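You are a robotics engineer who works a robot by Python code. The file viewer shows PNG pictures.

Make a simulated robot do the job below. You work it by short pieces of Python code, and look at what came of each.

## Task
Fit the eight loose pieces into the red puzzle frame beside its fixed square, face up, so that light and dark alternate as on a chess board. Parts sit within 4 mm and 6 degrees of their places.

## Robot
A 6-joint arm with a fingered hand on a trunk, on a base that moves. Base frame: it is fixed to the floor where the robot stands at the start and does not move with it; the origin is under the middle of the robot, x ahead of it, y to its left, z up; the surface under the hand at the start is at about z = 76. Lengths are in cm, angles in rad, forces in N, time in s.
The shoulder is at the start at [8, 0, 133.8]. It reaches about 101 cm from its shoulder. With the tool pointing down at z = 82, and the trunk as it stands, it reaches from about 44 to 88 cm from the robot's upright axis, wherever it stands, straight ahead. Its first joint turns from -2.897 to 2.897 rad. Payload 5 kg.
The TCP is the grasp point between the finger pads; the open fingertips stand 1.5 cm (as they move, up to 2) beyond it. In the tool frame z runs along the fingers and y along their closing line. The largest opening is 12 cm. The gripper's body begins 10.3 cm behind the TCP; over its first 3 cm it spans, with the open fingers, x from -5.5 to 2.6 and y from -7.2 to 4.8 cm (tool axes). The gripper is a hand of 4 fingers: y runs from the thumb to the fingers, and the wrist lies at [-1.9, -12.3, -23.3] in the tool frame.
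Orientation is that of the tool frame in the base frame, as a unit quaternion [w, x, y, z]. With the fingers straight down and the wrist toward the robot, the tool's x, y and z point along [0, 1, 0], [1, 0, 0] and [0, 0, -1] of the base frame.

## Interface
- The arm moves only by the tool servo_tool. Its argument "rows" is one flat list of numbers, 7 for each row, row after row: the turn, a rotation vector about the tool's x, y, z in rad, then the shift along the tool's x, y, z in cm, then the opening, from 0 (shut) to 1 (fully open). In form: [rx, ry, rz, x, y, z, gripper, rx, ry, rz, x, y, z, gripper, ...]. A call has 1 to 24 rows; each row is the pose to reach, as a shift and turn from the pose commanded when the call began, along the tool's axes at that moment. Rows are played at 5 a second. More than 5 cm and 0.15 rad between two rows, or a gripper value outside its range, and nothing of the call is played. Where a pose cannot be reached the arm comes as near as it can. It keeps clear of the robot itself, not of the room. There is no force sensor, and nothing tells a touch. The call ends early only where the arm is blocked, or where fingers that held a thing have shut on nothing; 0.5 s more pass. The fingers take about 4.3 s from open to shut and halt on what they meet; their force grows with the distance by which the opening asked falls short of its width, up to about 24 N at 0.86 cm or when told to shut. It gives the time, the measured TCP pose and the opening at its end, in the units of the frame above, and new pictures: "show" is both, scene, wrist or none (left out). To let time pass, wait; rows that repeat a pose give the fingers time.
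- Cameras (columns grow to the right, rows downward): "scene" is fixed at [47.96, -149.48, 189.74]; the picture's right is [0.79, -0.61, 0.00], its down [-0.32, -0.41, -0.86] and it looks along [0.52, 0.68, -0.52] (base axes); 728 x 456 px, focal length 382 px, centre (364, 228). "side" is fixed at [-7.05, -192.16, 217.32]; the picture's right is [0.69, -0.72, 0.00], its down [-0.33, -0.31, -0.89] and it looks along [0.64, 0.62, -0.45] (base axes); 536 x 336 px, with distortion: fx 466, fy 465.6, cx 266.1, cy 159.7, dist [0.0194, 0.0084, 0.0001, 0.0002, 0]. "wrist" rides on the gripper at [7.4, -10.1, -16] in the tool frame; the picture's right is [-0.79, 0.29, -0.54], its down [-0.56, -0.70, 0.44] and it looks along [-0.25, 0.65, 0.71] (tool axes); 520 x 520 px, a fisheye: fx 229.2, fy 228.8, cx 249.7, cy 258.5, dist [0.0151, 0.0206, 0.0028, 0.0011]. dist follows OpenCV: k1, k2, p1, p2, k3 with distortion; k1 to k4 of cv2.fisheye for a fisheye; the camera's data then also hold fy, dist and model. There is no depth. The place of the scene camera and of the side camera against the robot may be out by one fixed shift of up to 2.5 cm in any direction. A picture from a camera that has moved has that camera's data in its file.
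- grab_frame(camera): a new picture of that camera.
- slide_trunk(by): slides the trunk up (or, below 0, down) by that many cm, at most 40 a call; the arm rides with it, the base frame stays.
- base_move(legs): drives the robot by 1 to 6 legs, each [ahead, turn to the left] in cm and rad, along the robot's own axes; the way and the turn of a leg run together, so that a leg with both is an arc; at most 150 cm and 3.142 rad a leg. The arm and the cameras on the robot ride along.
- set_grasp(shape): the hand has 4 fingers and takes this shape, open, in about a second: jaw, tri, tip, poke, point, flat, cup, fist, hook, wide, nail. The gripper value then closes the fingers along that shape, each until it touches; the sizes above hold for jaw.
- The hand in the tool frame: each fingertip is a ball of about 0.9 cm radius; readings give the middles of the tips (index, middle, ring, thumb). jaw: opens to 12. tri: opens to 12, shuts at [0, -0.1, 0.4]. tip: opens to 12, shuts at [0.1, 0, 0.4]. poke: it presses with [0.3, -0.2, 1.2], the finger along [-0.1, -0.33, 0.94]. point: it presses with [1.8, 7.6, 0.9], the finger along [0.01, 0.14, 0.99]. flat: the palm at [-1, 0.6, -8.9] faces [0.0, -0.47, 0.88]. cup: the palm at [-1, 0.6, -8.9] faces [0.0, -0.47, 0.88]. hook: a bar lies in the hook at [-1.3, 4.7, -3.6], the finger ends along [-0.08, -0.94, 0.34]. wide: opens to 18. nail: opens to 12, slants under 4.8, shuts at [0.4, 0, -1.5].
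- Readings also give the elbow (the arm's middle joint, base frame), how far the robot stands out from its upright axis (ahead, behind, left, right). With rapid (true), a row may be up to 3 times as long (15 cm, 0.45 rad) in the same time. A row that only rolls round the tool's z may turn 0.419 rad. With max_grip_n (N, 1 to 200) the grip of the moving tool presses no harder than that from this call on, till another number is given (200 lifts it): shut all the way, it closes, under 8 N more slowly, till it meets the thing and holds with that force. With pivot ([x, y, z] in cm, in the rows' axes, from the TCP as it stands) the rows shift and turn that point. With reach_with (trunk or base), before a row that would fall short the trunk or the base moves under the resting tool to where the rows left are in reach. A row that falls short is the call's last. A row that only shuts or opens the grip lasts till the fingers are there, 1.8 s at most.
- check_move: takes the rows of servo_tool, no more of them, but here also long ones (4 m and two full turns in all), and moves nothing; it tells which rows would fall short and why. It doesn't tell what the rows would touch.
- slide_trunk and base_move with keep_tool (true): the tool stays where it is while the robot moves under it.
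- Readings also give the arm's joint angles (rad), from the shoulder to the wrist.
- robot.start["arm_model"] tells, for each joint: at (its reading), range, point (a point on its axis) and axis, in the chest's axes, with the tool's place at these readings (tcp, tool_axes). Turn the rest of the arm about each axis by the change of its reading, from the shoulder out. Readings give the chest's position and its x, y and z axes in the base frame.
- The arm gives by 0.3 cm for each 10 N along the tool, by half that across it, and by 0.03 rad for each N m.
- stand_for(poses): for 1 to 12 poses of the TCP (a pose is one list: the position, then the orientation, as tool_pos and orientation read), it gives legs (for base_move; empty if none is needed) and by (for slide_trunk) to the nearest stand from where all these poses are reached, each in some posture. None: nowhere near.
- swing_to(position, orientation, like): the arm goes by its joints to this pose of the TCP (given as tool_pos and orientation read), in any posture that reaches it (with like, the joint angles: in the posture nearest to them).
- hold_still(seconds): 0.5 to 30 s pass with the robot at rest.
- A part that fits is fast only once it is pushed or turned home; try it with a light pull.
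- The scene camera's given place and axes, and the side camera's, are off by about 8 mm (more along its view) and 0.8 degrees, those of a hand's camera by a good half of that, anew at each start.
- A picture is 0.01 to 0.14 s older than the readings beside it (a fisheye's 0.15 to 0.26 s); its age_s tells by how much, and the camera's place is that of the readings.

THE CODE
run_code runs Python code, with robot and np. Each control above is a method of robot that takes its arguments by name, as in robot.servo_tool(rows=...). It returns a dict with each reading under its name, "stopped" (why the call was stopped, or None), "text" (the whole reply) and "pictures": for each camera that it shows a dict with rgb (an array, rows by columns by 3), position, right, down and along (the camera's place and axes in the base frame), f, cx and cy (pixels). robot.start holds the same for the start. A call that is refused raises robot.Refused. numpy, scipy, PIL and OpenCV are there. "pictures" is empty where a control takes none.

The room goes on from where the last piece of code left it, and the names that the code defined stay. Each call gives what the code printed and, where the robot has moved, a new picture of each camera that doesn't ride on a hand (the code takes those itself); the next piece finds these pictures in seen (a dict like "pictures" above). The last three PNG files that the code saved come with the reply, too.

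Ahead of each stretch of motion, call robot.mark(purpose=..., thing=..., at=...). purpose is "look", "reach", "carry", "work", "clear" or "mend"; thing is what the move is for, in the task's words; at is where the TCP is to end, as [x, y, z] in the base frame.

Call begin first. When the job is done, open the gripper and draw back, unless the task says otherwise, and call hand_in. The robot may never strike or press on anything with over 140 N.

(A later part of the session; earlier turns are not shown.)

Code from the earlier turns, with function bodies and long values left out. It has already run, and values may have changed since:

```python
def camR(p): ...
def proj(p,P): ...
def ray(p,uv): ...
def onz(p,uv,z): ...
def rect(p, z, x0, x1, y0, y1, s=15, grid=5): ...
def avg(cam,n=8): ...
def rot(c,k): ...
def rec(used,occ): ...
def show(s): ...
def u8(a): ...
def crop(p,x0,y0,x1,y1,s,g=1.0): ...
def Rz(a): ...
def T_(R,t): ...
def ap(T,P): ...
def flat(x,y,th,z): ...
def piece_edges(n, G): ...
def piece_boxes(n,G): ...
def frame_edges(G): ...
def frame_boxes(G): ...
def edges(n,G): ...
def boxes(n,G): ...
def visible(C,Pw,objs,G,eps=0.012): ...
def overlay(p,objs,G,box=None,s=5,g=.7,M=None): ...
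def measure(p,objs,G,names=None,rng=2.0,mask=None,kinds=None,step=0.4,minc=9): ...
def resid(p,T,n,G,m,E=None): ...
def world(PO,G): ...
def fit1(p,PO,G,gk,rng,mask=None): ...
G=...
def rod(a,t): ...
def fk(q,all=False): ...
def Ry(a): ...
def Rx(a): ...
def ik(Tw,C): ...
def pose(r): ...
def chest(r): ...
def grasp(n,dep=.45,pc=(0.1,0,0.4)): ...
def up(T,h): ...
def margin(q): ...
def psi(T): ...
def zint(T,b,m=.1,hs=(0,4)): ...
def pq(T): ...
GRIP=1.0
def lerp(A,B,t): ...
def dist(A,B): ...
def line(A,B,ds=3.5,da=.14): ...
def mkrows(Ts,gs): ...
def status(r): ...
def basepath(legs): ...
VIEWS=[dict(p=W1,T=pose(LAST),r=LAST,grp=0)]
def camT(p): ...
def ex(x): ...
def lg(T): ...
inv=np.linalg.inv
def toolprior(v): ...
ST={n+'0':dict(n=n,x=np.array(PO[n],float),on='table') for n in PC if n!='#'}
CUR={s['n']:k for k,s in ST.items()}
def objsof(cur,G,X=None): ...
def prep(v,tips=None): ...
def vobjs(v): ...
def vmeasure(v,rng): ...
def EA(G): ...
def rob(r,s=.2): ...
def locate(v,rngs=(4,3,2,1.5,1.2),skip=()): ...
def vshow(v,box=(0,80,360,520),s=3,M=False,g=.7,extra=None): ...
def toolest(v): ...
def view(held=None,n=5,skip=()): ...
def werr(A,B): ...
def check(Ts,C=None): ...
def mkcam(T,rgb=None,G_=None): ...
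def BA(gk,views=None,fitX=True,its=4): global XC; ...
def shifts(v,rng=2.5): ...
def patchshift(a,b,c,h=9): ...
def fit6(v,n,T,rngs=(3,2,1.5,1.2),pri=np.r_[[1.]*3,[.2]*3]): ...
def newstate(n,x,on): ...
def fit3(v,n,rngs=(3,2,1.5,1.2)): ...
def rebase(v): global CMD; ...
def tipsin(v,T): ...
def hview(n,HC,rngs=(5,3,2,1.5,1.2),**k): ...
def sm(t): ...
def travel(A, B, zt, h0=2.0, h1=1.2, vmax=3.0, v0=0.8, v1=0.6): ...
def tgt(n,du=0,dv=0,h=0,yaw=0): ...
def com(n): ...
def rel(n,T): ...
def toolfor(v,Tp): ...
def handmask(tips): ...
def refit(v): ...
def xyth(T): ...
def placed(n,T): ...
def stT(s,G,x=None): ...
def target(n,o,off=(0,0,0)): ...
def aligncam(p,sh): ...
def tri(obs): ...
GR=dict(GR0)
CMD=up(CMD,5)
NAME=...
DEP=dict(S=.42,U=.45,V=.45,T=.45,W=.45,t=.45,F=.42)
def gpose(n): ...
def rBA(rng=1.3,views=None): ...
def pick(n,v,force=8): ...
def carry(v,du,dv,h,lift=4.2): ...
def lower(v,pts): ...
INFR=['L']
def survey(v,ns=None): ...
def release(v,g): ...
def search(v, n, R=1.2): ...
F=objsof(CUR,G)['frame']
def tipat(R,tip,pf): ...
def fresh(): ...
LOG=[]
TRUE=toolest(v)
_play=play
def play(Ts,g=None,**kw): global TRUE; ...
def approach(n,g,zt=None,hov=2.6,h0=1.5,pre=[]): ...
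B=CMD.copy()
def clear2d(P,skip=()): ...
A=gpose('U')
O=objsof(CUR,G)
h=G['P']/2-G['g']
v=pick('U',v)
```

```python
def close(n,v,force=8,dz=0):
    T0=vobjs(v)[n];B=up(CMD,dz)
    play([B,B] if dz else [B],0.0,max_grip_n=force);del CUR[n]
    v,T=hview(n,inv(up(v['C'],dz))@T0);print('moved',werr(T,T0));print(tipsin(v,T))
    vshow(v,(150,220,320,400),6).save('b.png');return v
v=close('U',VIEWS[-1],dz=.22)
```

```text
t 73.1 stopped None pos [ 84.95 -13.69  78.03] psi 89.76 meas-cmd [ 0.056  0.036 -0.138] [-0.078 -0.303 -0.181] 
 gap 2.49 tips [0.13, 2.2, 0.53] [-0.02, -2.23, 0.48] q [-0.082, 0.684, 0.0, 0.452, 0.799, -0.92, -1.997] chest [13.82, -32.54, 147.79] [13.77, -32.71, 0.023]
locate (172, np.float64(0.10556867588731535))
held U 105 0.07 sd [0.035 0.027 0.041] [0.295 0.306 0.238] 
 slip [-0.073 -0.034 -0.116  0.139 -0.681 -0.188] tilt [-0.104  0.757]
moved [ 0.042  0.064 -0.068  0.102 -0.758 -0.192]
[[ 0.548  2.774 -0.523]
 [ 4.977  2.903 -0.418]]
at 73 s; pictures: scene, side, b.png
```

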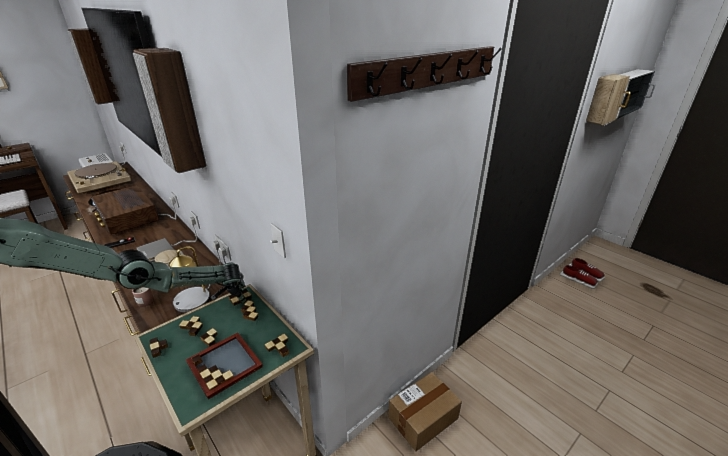

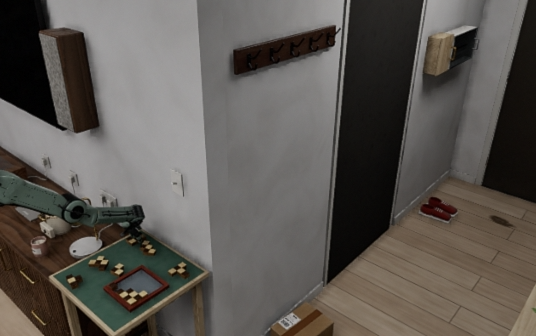

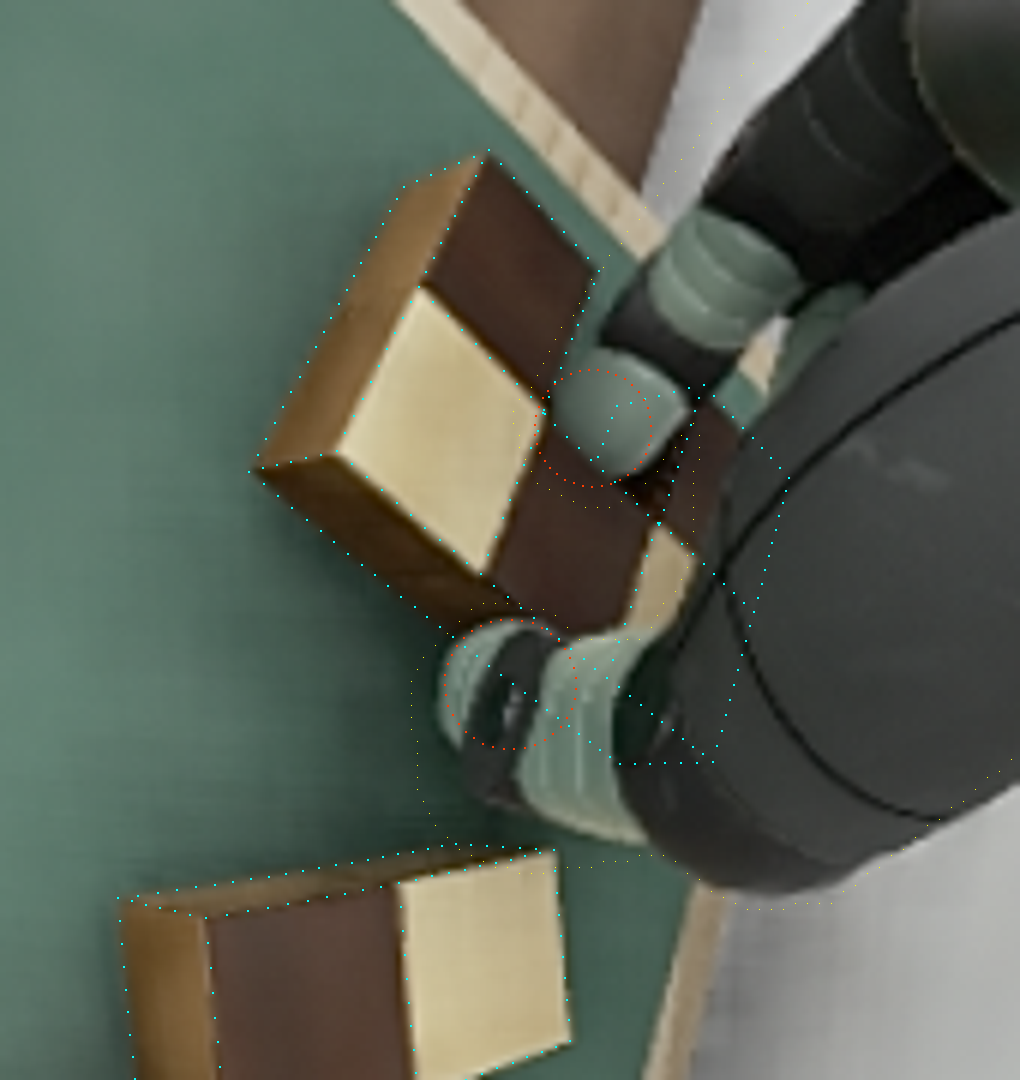

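```python
v=carry(v,.25,-.25,1.6)
```

```text
est-cmd [ 0.098  0.034 -0.158 -0.062 -0.019 -0.195]
rows 24 min margin 0.17 at 0
t 78.4 stopped None pos [ 69.55 -36.35  80.36] psi -87.39 meas-cmd [-0.169 -0.146 -0.128] [0.23  0.005 0.158] 
 gap 2.33 tips [0.0, 2.01, 0.51] [-0.08, -2.12, 0.35] q [-0.134, 0.412, 0.0, 1.018, -0.614, -1.765, 1.567] chest [13.79, -32.52, 147.79] [13.77, -32.71, 0.023]
locate (622, np.float64(0.09127947706291434))
held U 104 0.09 sd [0.025 0.019 0.029] [0.237 0.26  0.213] 
 slip [ 0.049 -0.053 -0.06   1.817  0.294 -0.098] tilt [2.19  0.108]
rel [ 0.258 -0.244  1.513 -0.106  2.191 -0.087] tool-cmd [-0.043  0.004 -0.085  0.367 -0.094  0.013]
W@25,297:(-0.03,-0.18) T@175,138:(-0.10,-0.06) V@210,414:(0.08,-0.05) F@204,492:(-0.10,0.20) t@284,494:(-0.05,0.03) frame@229,274:(0.08,-0.04) U@224,283:(0.01,0.01)
[[ 0.774  2.938 -0.441]
 [ 4.907  2.975 -0.385]]
at 78 s; pictures: scene, side, a.png, b.png
```

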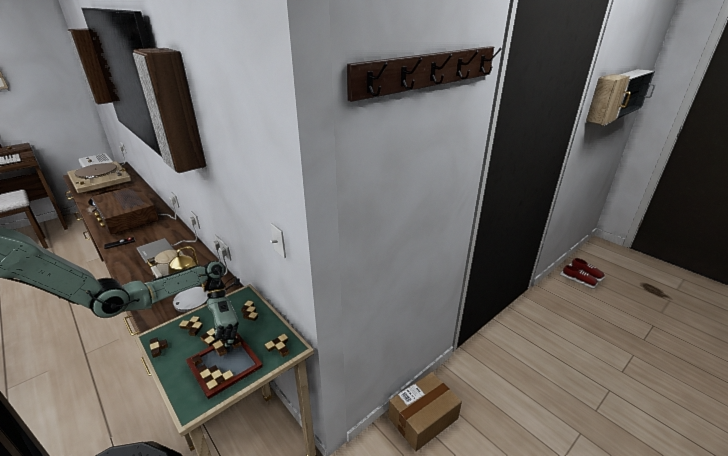

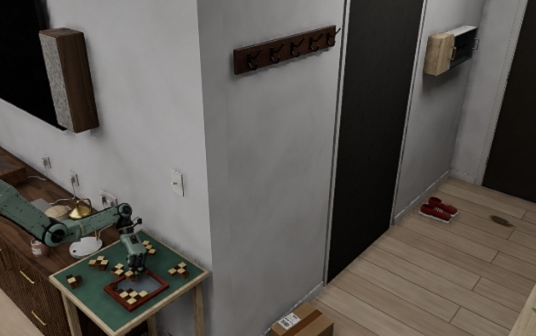

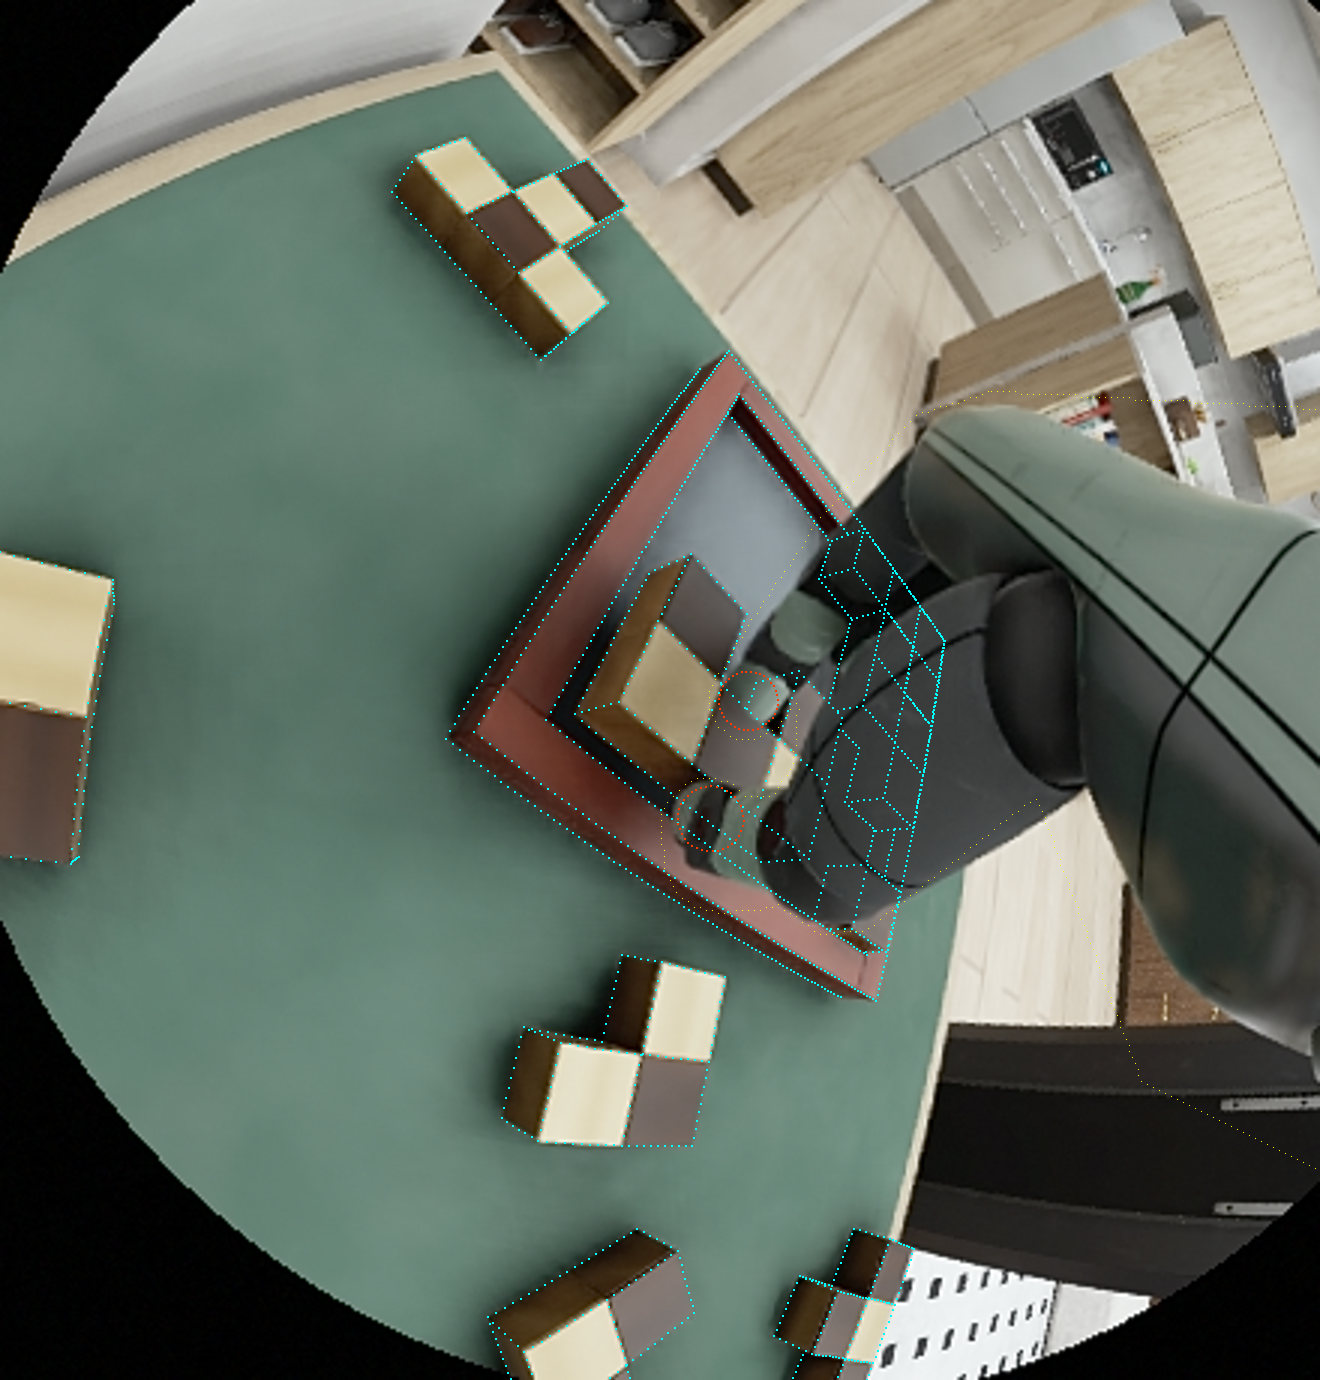

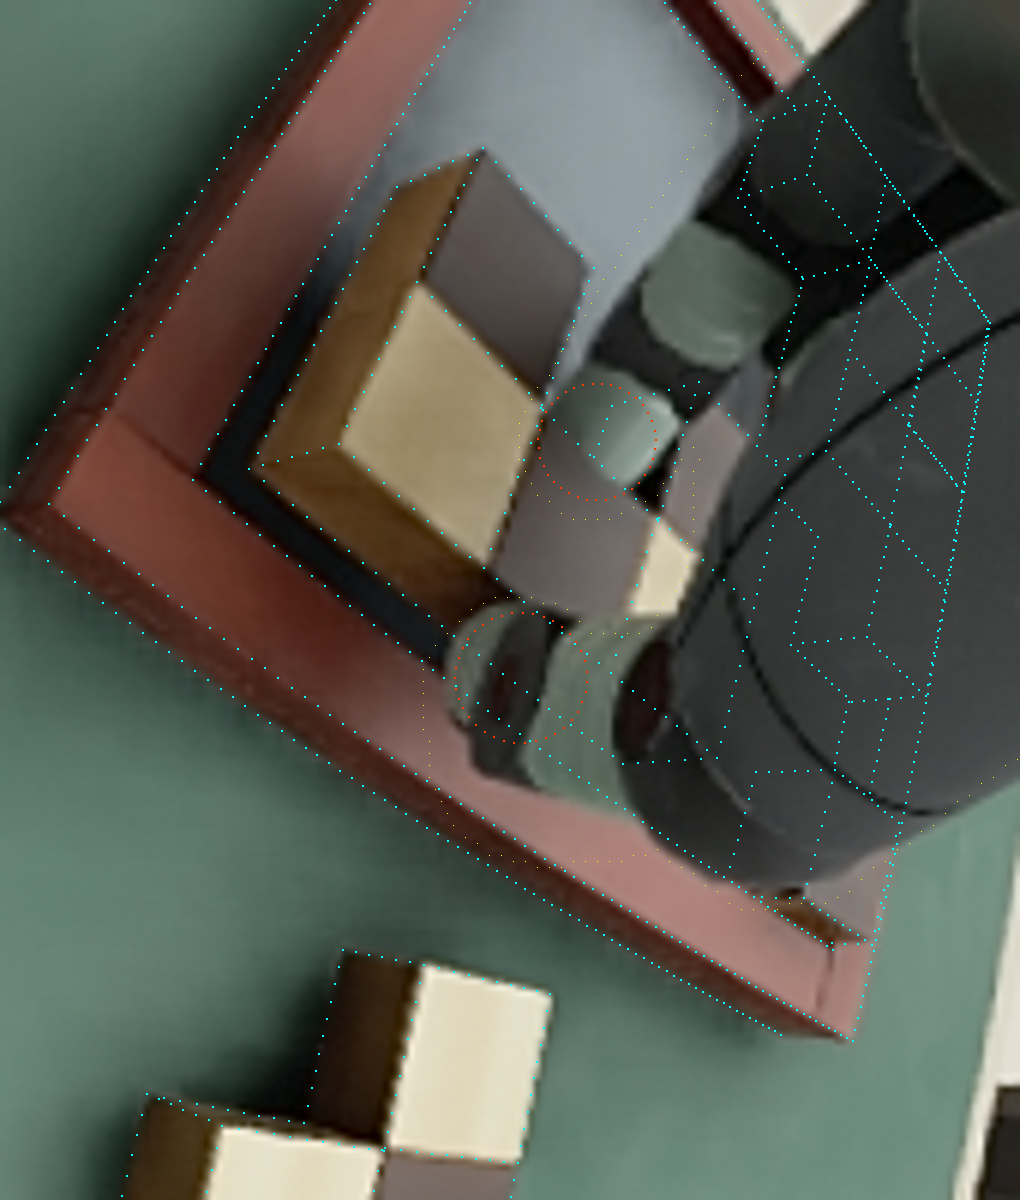

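```python
v=lower(v,[(.2,-.2,1.15),(.12,-.12,.72),(-.07,.08,.6)])
```

```text
est-cmd [-0.043  0.004 -0.085  0.367 -0.094  0.013]
t 79.4 stopped None pos [ 69.99 -35.86  79.44] psi -87.43 meas-cmd [ 0.008 -0.039 -0.008] [-0.033 -0.216  0.027] 
 gap 2.31 tips [0.0, 2.01, 0.51] [-0.03, -2.13, 0.28] q [-0.155, 0.438, 0.0, 0.934, -0.637, -1.731, 1.625] chest [13.77, -32.62, 147.63] [13.76, -32.71, 0.023]
locate (599, np.float64(0.10919432037806849))
held U 77 0.10 sd [0.043 0.032 0.045] [0.275 0.318 0.25 ] 
 slip [-0.026  0.019 -0.006  0.6    0.373  0.266] tilt [0.648 0.093]
rel [ 0.082  0.044  0.666 -0.095  0.648  0.287] tool-cmd [ 0.006 -0.17   0.037  0.043 -0.251  0.022]
W@29,290:(0.23,-0.16) T@178,137:(-0.16,-0.04) V@224,417:(0.08,-0.05) F@221,495:(-0.04,0.20) t@296,492:(-0.11,0.03) frame@239,274:(0.05,-0.01) #@300,371:(-0.13,-0.04) U@229,284:(0.01,0.02)
at 79 s; pictures: scene, side, a.png
```

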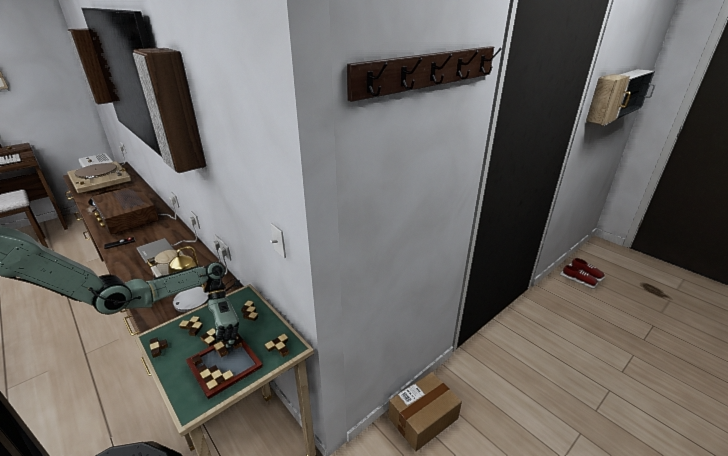

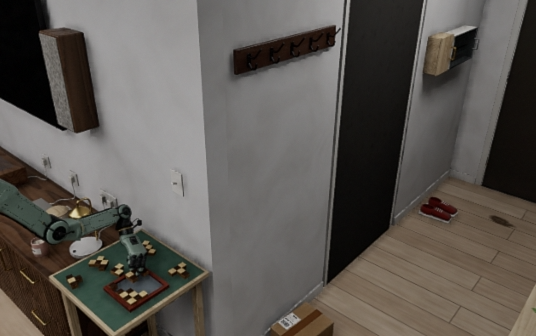

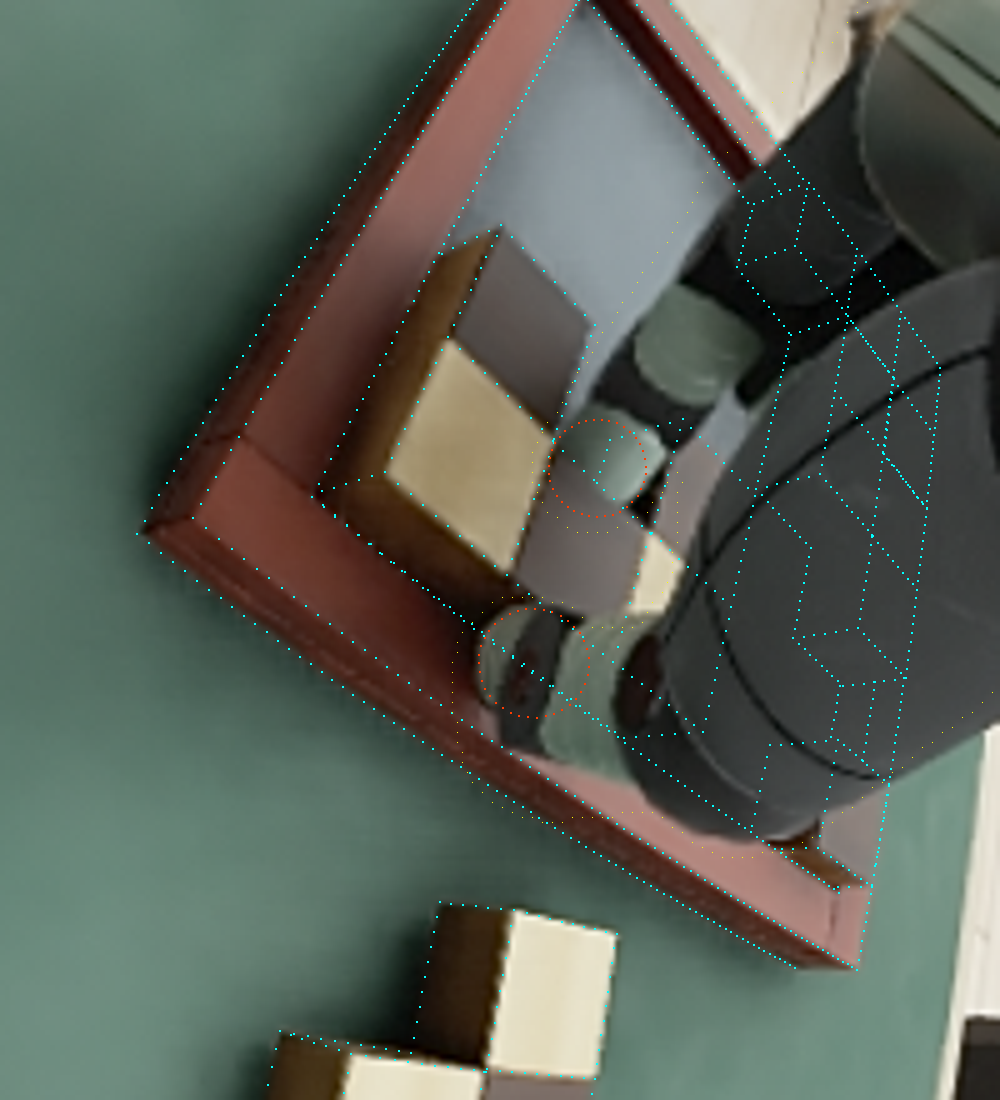

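```python
def placed(n,T):
    newstate(n,xyth(T),'floor');v=view(skip=(n,));print('search',search(v,n,.9));fit3(v,n,(3,2,1.5,1.2));shifts(v);print(tipsin(v,vobjs(v)[n]));return v
v=lower(v,[(-.08,.07,.56)])
v=release(v,.28);survey(v,['U'])
```

```text
est-cmd [ 0.006 -0.17   0.037  0.043 -0.251  0.022]
t 80.0 stopped None pos [ 69.87 -35.81  79.53] psi -87.58 meas-cmd [-0.14   0.007  0.163] [-0.029 -0.085  0.152] 
 gap 2.3 tips [0.15, 2.14, 0.46] [-0.01, -1.98, 0.34] q [-0.162, 0.442, 0.0, 0.922, -0.644, -1.731, 1.637] chest [13.76, -32.62, 147.63] [13.76, -32.71, 0.023]
locate (603, np.float64(0.10447863488842137))
held U 68 0.09 sd [0.051 0.037 0.051] [0.292 0.345 0.263] 
 slip [-0.039 -0.123 -0.085  0.558  0.404 -0.284] tilt [0.776 0.259]
rel [ 0.01   0.05   0.618 -0.258  0.776 -0.079] tool-cmd [ 0.016  0.005  0.111  0.206 -0.111  0.206]
W@28,289:(0.18,-0.06) T@179,137:(-0.14,-0.02) V@225,415:(0.06,-0.07) F@222,494:(0.07,0.23) t@299,492:(-0.06,0.05) frame@240,272:(0.04,0.01) #@301,370:(-0.18,-0.00) U@231,282:(0.00,-0.01)
t 81.5 stopped None pos [ 69.91 -35.78  79.49] psi -87.58 meas-cmd [-0.1    0.037  0.123] [-0.029 -0.085  0.152] 
 gap 3.78 tips [0.15, 2.61, 0.51] [-0.15, -2.66, 0.18] q [-0.162, 0.442, 0.0, 0.922, -0.644, -1.73, 1.637] chest [13.78, -32.63, 147.63] [13.77, -32.71, 0.023]
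locate (589, np.float64(0.10749196003893735))
search [ 0.899 -0.     0.1    0.5  ]
W@31,290:(0.24,-0.12) T@180,137:(-0.12,-0.03) V@226,415:(0.05,-0.09) F@224,493:(-0.01,0.24) t@299,492:(-0.06,0.03) frame@237,266:(0.03,0.01) U@231,288:(0.01,-0.00) #@302,370:(-0.15,0.03)
[[0.342 2.687 0.146]
 [5.624 2.854 0.349]]
U flat [0.024 0.075 0.373] (86, np.float64(0.16)) 6dof [ 0.117 -0.009 -0.094 -0.618 -0.145  0.194] 0.14 sdz 0.05
at 82 s; pictures: scene, side, a.png
```

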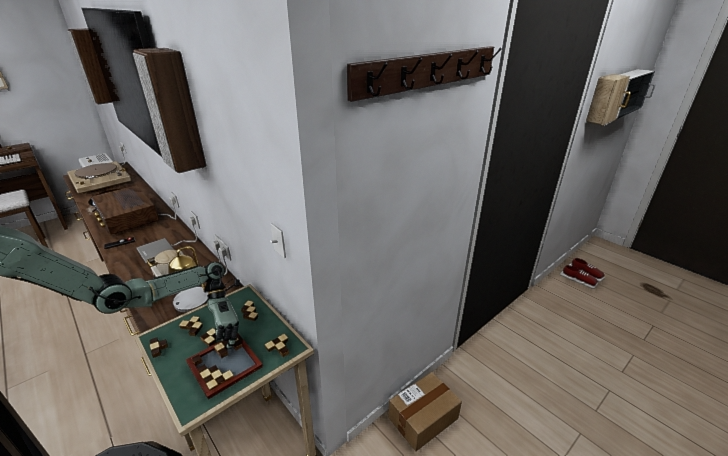

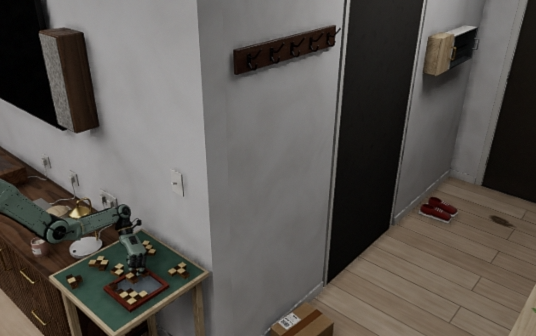

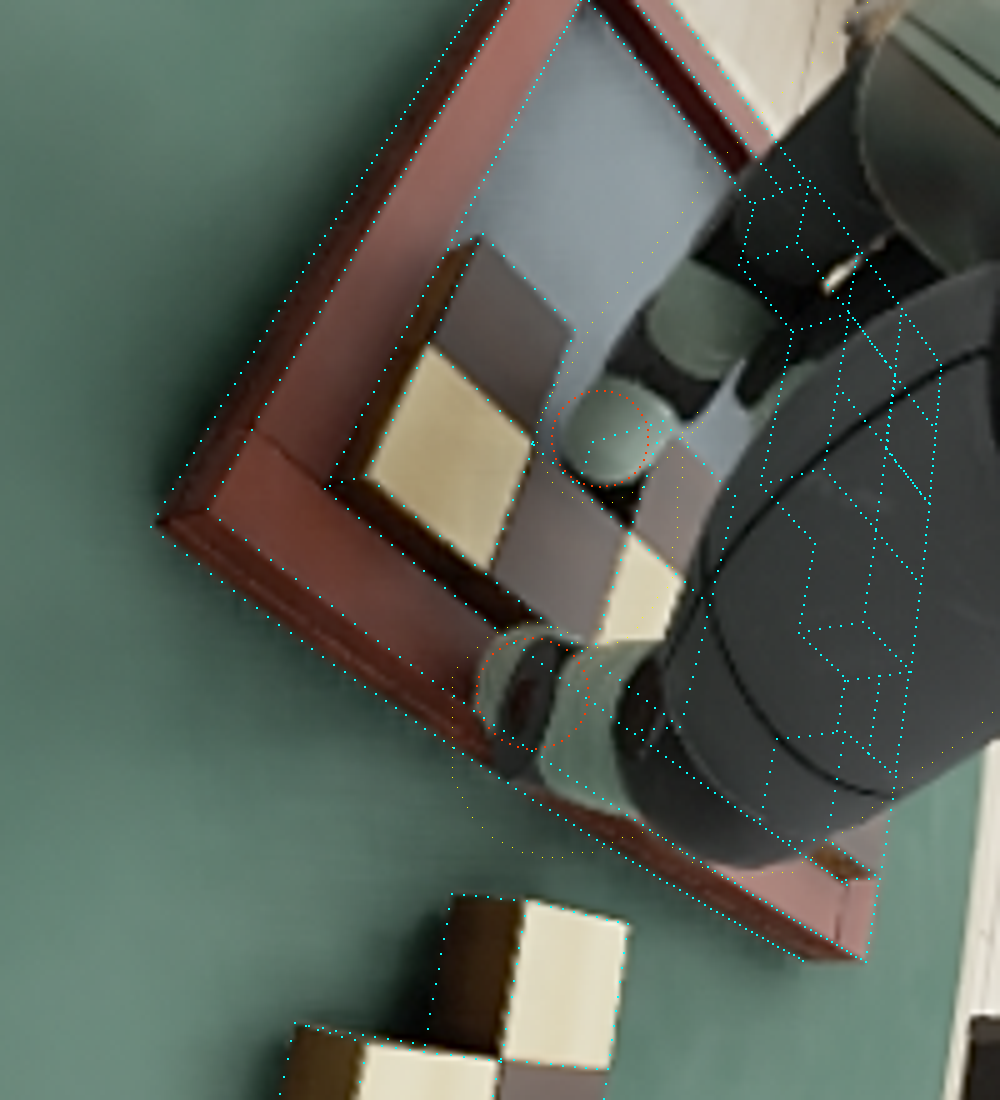

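```python
rBA()
for n in INFR: print(n,rel(n,objsof(CUR,G)[n]))
for n,g in[('V',(.5,.25,0,0,2)),('V',(.5,.1,0,0,2)),('T',(1,1,0,-10,3)),('W',(.92,.5,90,0,2)),('W',(.5,.92,0,0,2)),('t',(0,.2,180,0,3)),('F',(0,0,0,0,3))]:
    GR[n]=g;A=gpose(n);w=g[4]*G['P']/2-.04+1.5
    print(n,g,[(np.round(ap(A,tip),1),clear2d(ap(A,tip))) for tip in([0,w-.08,.5],[0,-w-.08,.3])])
rect(mkcam(VIEWS[1]['C'],VIEWS[1]['p']['rgb']),G['zt']+G['H'],58,74,-38,-20,45,2).save('a.png')
Sx=avg('scene',6);Dx=avg('side',6)
crop(Sx,195,300,255,360,16,.6).save('b.png');crop(Dx,105,240,160,295,16,.6).save('c.png')
```

```text
BA med [0.1  0.08 0.08 0.09 0.12 0.1  0.11 0.12 0.11 0.09 0.1  0.09 0.09 0.09 0.1  0.1  0.11 0.12 0.1  0.12 0.13 0.09 0.12 0.11 0.09 0.11 0.11 0.11] {'P': '2.804(0.003)', 'g': '0.043(0.001)', 'H': '1.902(0.004)', 'zt': '76.216(0.098)', 'fin': '8.479(0.009)', 'fw': '1.546(0.002)', 'fh': '1.796(0.005)', 'ff': '0.718(0.006)', 'bl': '0.058(0.006)', 'du': '-0.010(0.005)', 'dh': '0.106(0.007)', 'df': '-0.614(0.117)', 'dfy': '0.481(0.049)', 'dcx': '-0.124(0.135)', 'dcy': '-0.092(0.181)', 'dk1': '0.000(0.001)', 'dk2': '-0.000(0.001)'} 
 cam in tool [  6.929  -9.364 -15.916] tcp shift [-0.381  0.739  0.124] [-0.037  0.361  0.061]
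L [ 0.074 -0.054  0.     0.     0.    -0.121]
S [ 0.144 -0.072  0.     0.     0.    -0.19 ]
U [0.042 0.062 0.    0.    0.    0.355]
V (0.5, 0.25, 0, 0, 2) [(array([ 67. , -32.1,  77.6]), {'V': 1.5, 'frame': 0.89, 'U': 2.61}), (array([ 65. , -23.8,  77.8]), {'V': 1.5, 'F': 2.89})]
V (0.5, 0.1, 0, 0, 2) [(array([ 66.5, -32.2,  77.6]), {'V': 1.5, 'frame': 0.81, 'U': 2.53}), (array([ 64.6, -23.9,  77.8]), {'V': 1.5, 'F': 2.69})]
T (1, 1, 0, -10, 3) [(array([ 85.7, -54.7,  77.6]), {'T': 1.5}), (array([ 85.3, -43.4,  77.8]), {'T': 1.5})]
W (0.92, 0.5, 90, 0, 2) [(array([ 87.5, -21.8,  77.6]), {'W': 1.22}), (array([ 80.4, -26.5,  77.8]), {'W': 1.5})]
W (0.5, 0.92, 0, 0, 2) [(array([ 86.6, -26.1,  77.6]), {'W': 1.22}), (array([ 82. , -18.9,  77.8]), {'W': 1.5})]
t (0, 0.2, 180, 0, 3) [(array([ 49.5, -14. ,  77.6]), {'t': 1.5}), (array([ 48. , -25.2,  77.8]), {'t': 1.5})]
F (0, 0, 0, 0, 3) [(array([ 66.3, -20.7,  77.6]), {'F': 1.5}), (array([ 58.7, -12.3,  77.8]), {'F': 1.5})]
at 82 s; pictures: a.png, b.png, c.png
```

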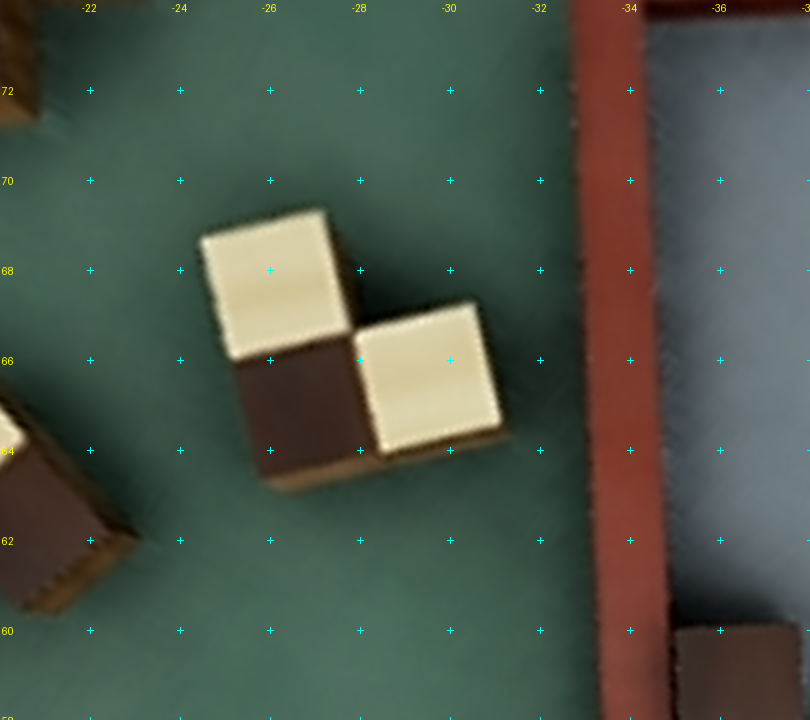

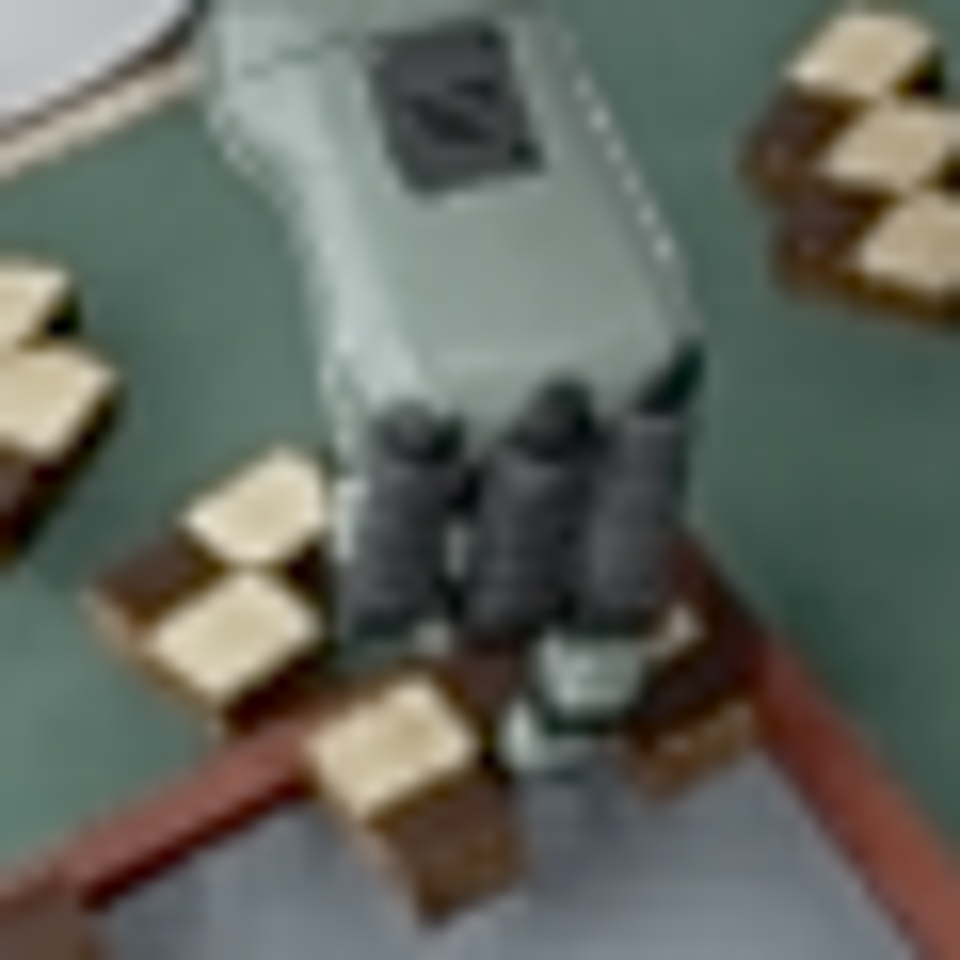

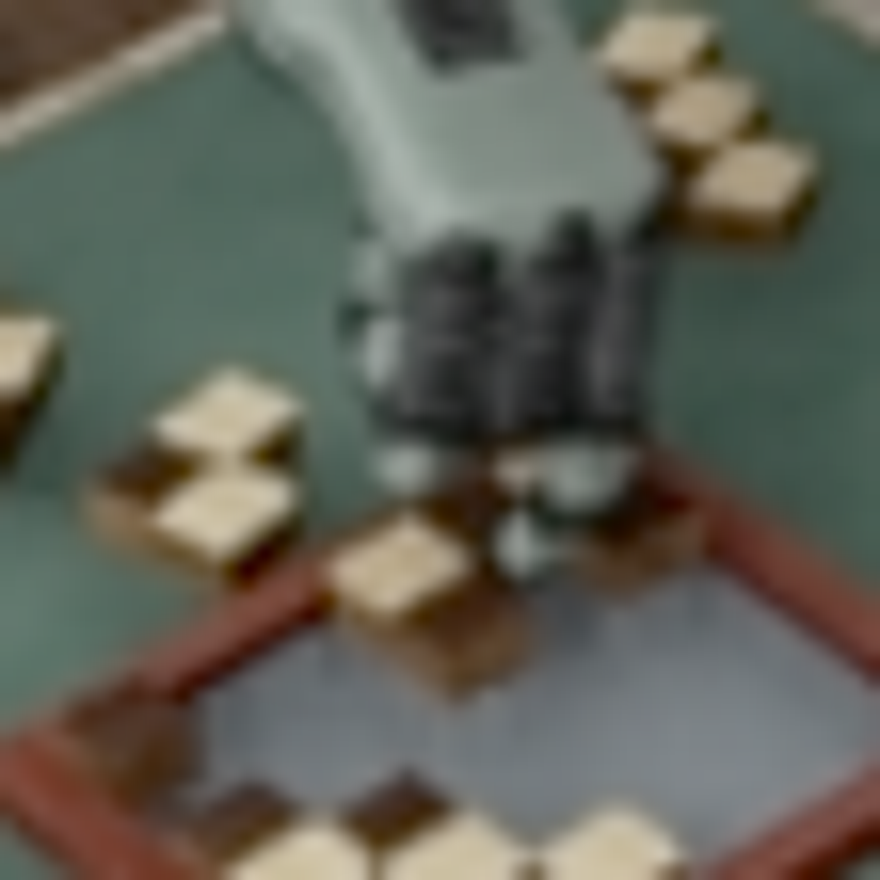

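```python
rebase(v);GR['V']=(.37,.1,0,0,2);DEP['V']=.40
v=approach('V',.52,zt=CMD[2,3]+3.0,hov=3.0,h0=1.8);survey(v,['U'])
A=gpose('V');print([(clear2d(ap(A,tip))) for tip in(v['tips'][0],v['tips'][3])])
```

```text
est-cmd [ 0.055  0.09   0.086  0.117 -0.099  0.259]
rows 6 min margin 0.20 at 1
rows 1 min margin 0.40 at 0
t 83.1 stopped None pos [ 65.4  -27.74  80.9 ] psi -76.67 meas-cmd [-0.083  0.051 -0.238] [-0.596  0.16  -0.158] 
 gap 6.0 tips [0.0, 3.94, 0.46] [-0.03, -4.08, 0.32] q [-0.372, 0.105, 0.0, 1.48, -0.649, -1.684, 1.689] chest [13.79, -32.53, 147.74] [13.77, -32.71, 0.023]
locate (800, np.float64(0.10193472339224233))
W@64,208:(-0.02,-0.02) T@205,143:(-0.03,0.04) V@215,313:(0.01,0.10) F@175,434:(0.05,-0.12) t@302,461:(0.12,0.16) frame@242,216:(-0.01,-0.02) U@235,225:(-0.02,0.07)
tool-cmd [-0.14   0.134 -0.056 -0.59   0.121 -0.05 ]
[[ 4.899  0.17   2.541]
 [-3.122  0.147  2.605]]
U flat [0.039 0.058 0.707] (102, np.float64(0.07)) 6dof [ 0.043  0.063 -0.009  0.236  0.128  0.837] 0.08 sdz 0.06
[{'V': 0.89, 'frame': 1.41, 'U': 3.14}, {'V': 1.6, 'F': 2.59}]
at 83 s; pictures: scene, side, a.png
```

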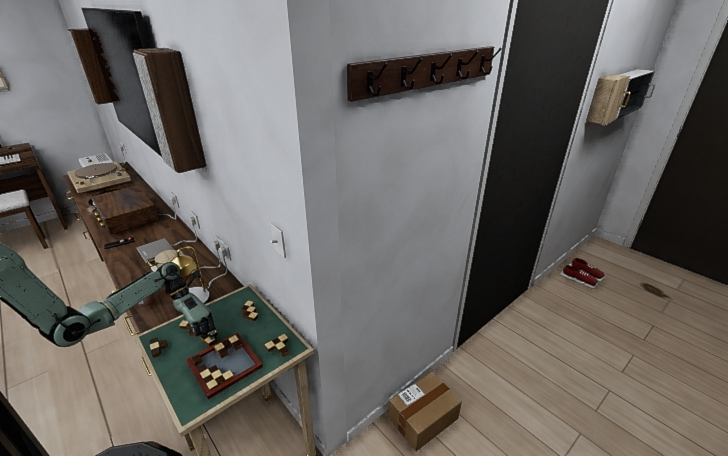

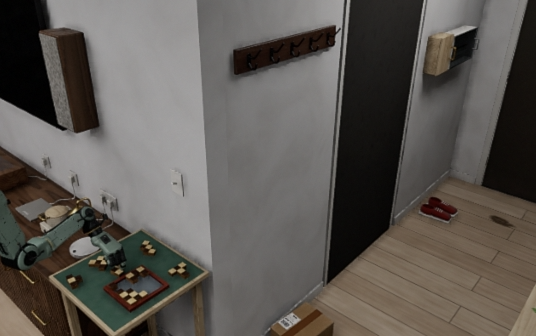

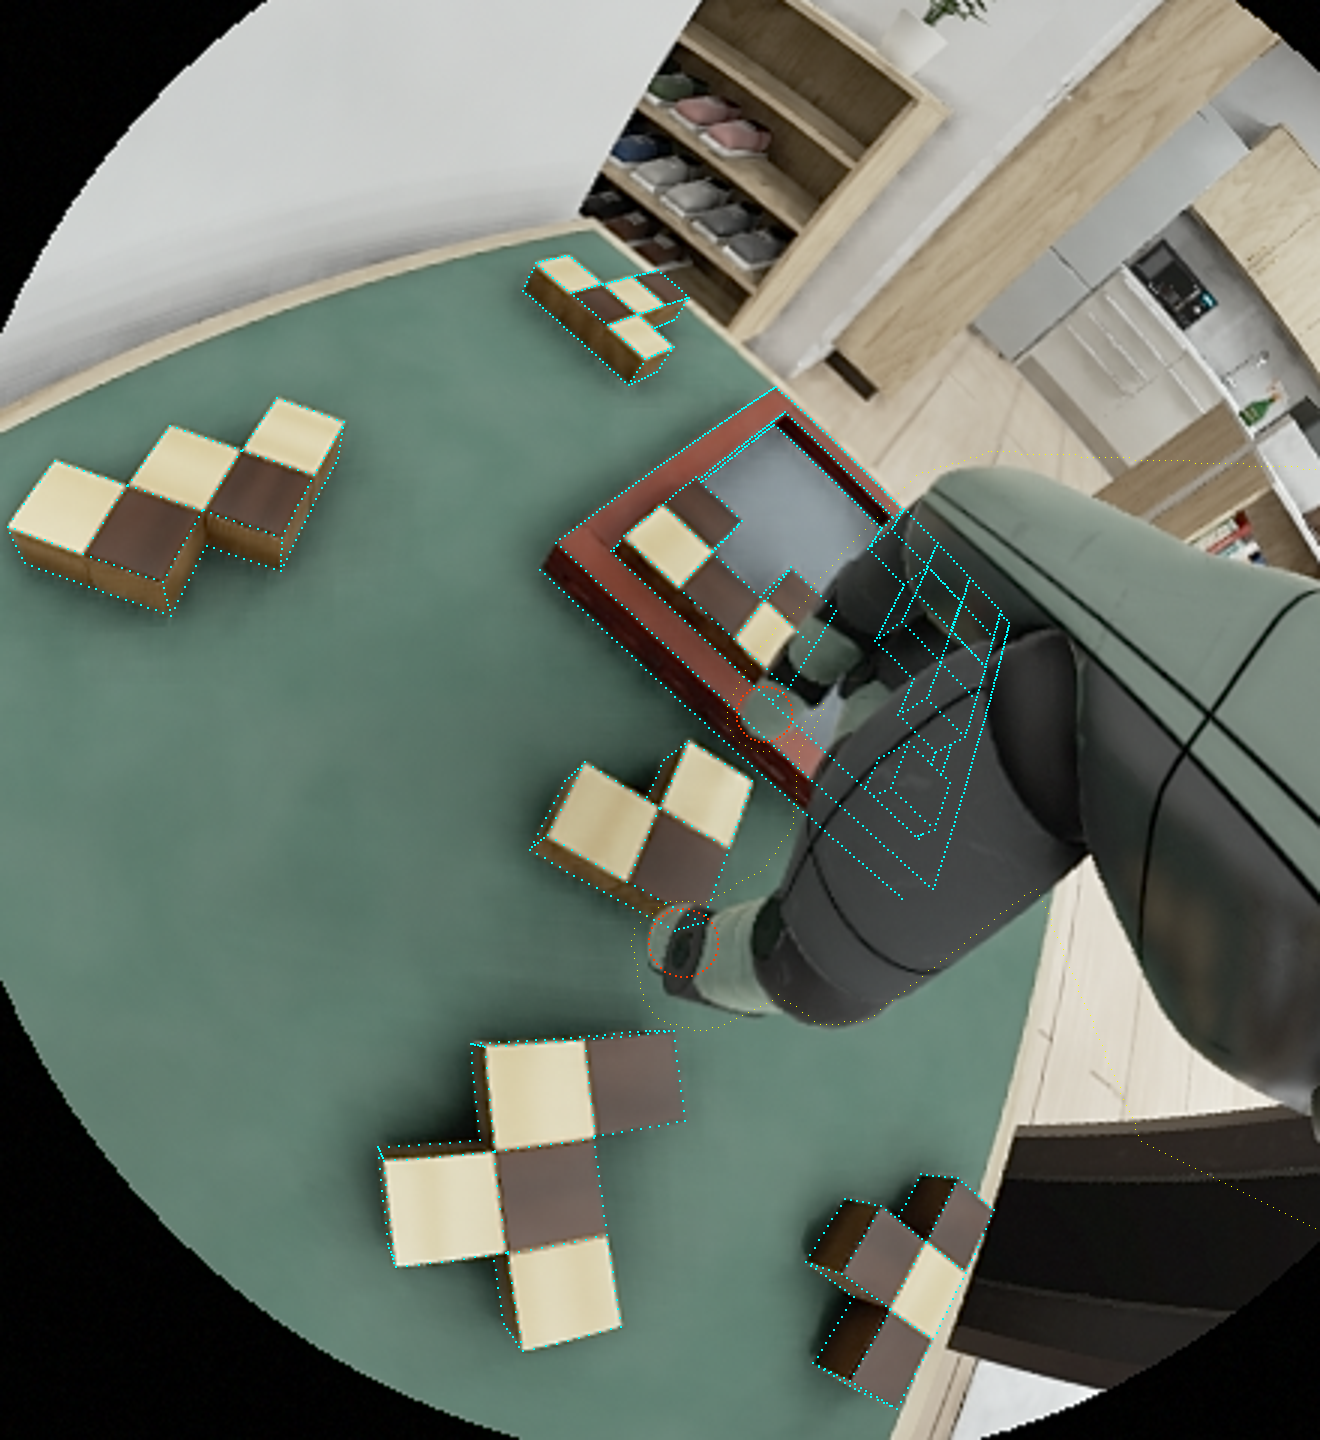

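```python
def descend(n,v):
    rebase(v);A=gpose(n);h=CMD[2,3]-A[2,3]
    robot.mark(purpose='reach',thing=NAME[n],at=A[:3,3].tolist())
    play([up(A,a) for a in(h*.62,h*.27,h*.07,0)])
    v=view(skip=(n,));shifts(v);T0=vobjs(v)[n];print('tool-goal',werr(toolest(v),A));print(tipsin(v,T0))
    Tb=fit6(v,n,T0);print('bias',werr(Tb[0],T0),Tb[1:3])
    vshow(v,(150,220,320,400),6).save('a.png')
    return v,abs(werr(toolest(v),A)[2])<.16 and Tb[2]<.2 and np.linalg.norm(werr(Tb[0],T0)[:3])<.3
GR['V']=(.42,.12,0,0,2)
v,ok=descend('V',v)
if ok: v=close('V',v)
```

```text
est-cmd [-0.14   0.134 -0.056 -0.59   0.121 -0.05 ]
t 84.2 stopped None pos [ 65.56 -28.05  78.09] psi -76.45 meas-cmd [-0.01  -0.135 -0.048] [ 0.241 -0.087  0.07 ] 
 gap 6.0 tips [0.01, 3.94, 0.51] [-0.03, -4.08, 0.32] q [-0.356, 0.112, 0.0, 1.389, -0.634, -1.602, 1.733] chest [13.75, -32.54, 147.74] [13.76, -32.71, 0.023]
locate (685, np.float64(0.11101113553257902))
W@66,191:(-0.06,0.03) T@214,128:(-0.02,-0.01) V@221,308:(-0.11,0.01) F@186,444:(0.06,-0.06) t@324,468:(0.09,0.14) frame@254,193:(-0.03,0.00) U@248,210:(0.04,0.01)
tool-goal [ 0.036 -0.015 -0.064  0.331  0.002 -0.109]
[[ 5.217  0.371 -0.576]
 [-2.801  0.346 -0.341]]
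bias [ 0.004 -0.01  -0.028 -0.64   0.191  0.068] (90, np.float64(0.07761473630726712))
t 85.5 stopped None pos [ 65.54 -28.05  78.14] psi -76.45 meas-cmd [-0.03  -0.135  0.002] [ 0.241 -0.087  0.07 ] 
 gap 4.88 tips [0.0, 3.35, 0.54] [0.0, -3.51, 0.39] q [-0.356, 0.112, 0.0, 1.391, -0.634, -1.602, 1.731] chest [13.88, -32.55, 147.6] [13.77, -32.71, 0.023]
locate (689, np.float64(0.1113544523294776))
held V 89 0.08 sd [0.028 0.018 0.058] [0.367 0.578 0.191] 
 slip [-0.015  0.091 -0.094 -1.041 -0.284  0.672] tilt [1.052 0.083]
moved [-0.001  0.096 -0.057 -1.002 -0.332  0.699]
[[ 4.713  0.3   -0.598]
 [-2.141  0.393 -0.28 ]]
at 86 s; pictures: scene, side, a.png, b.png
```

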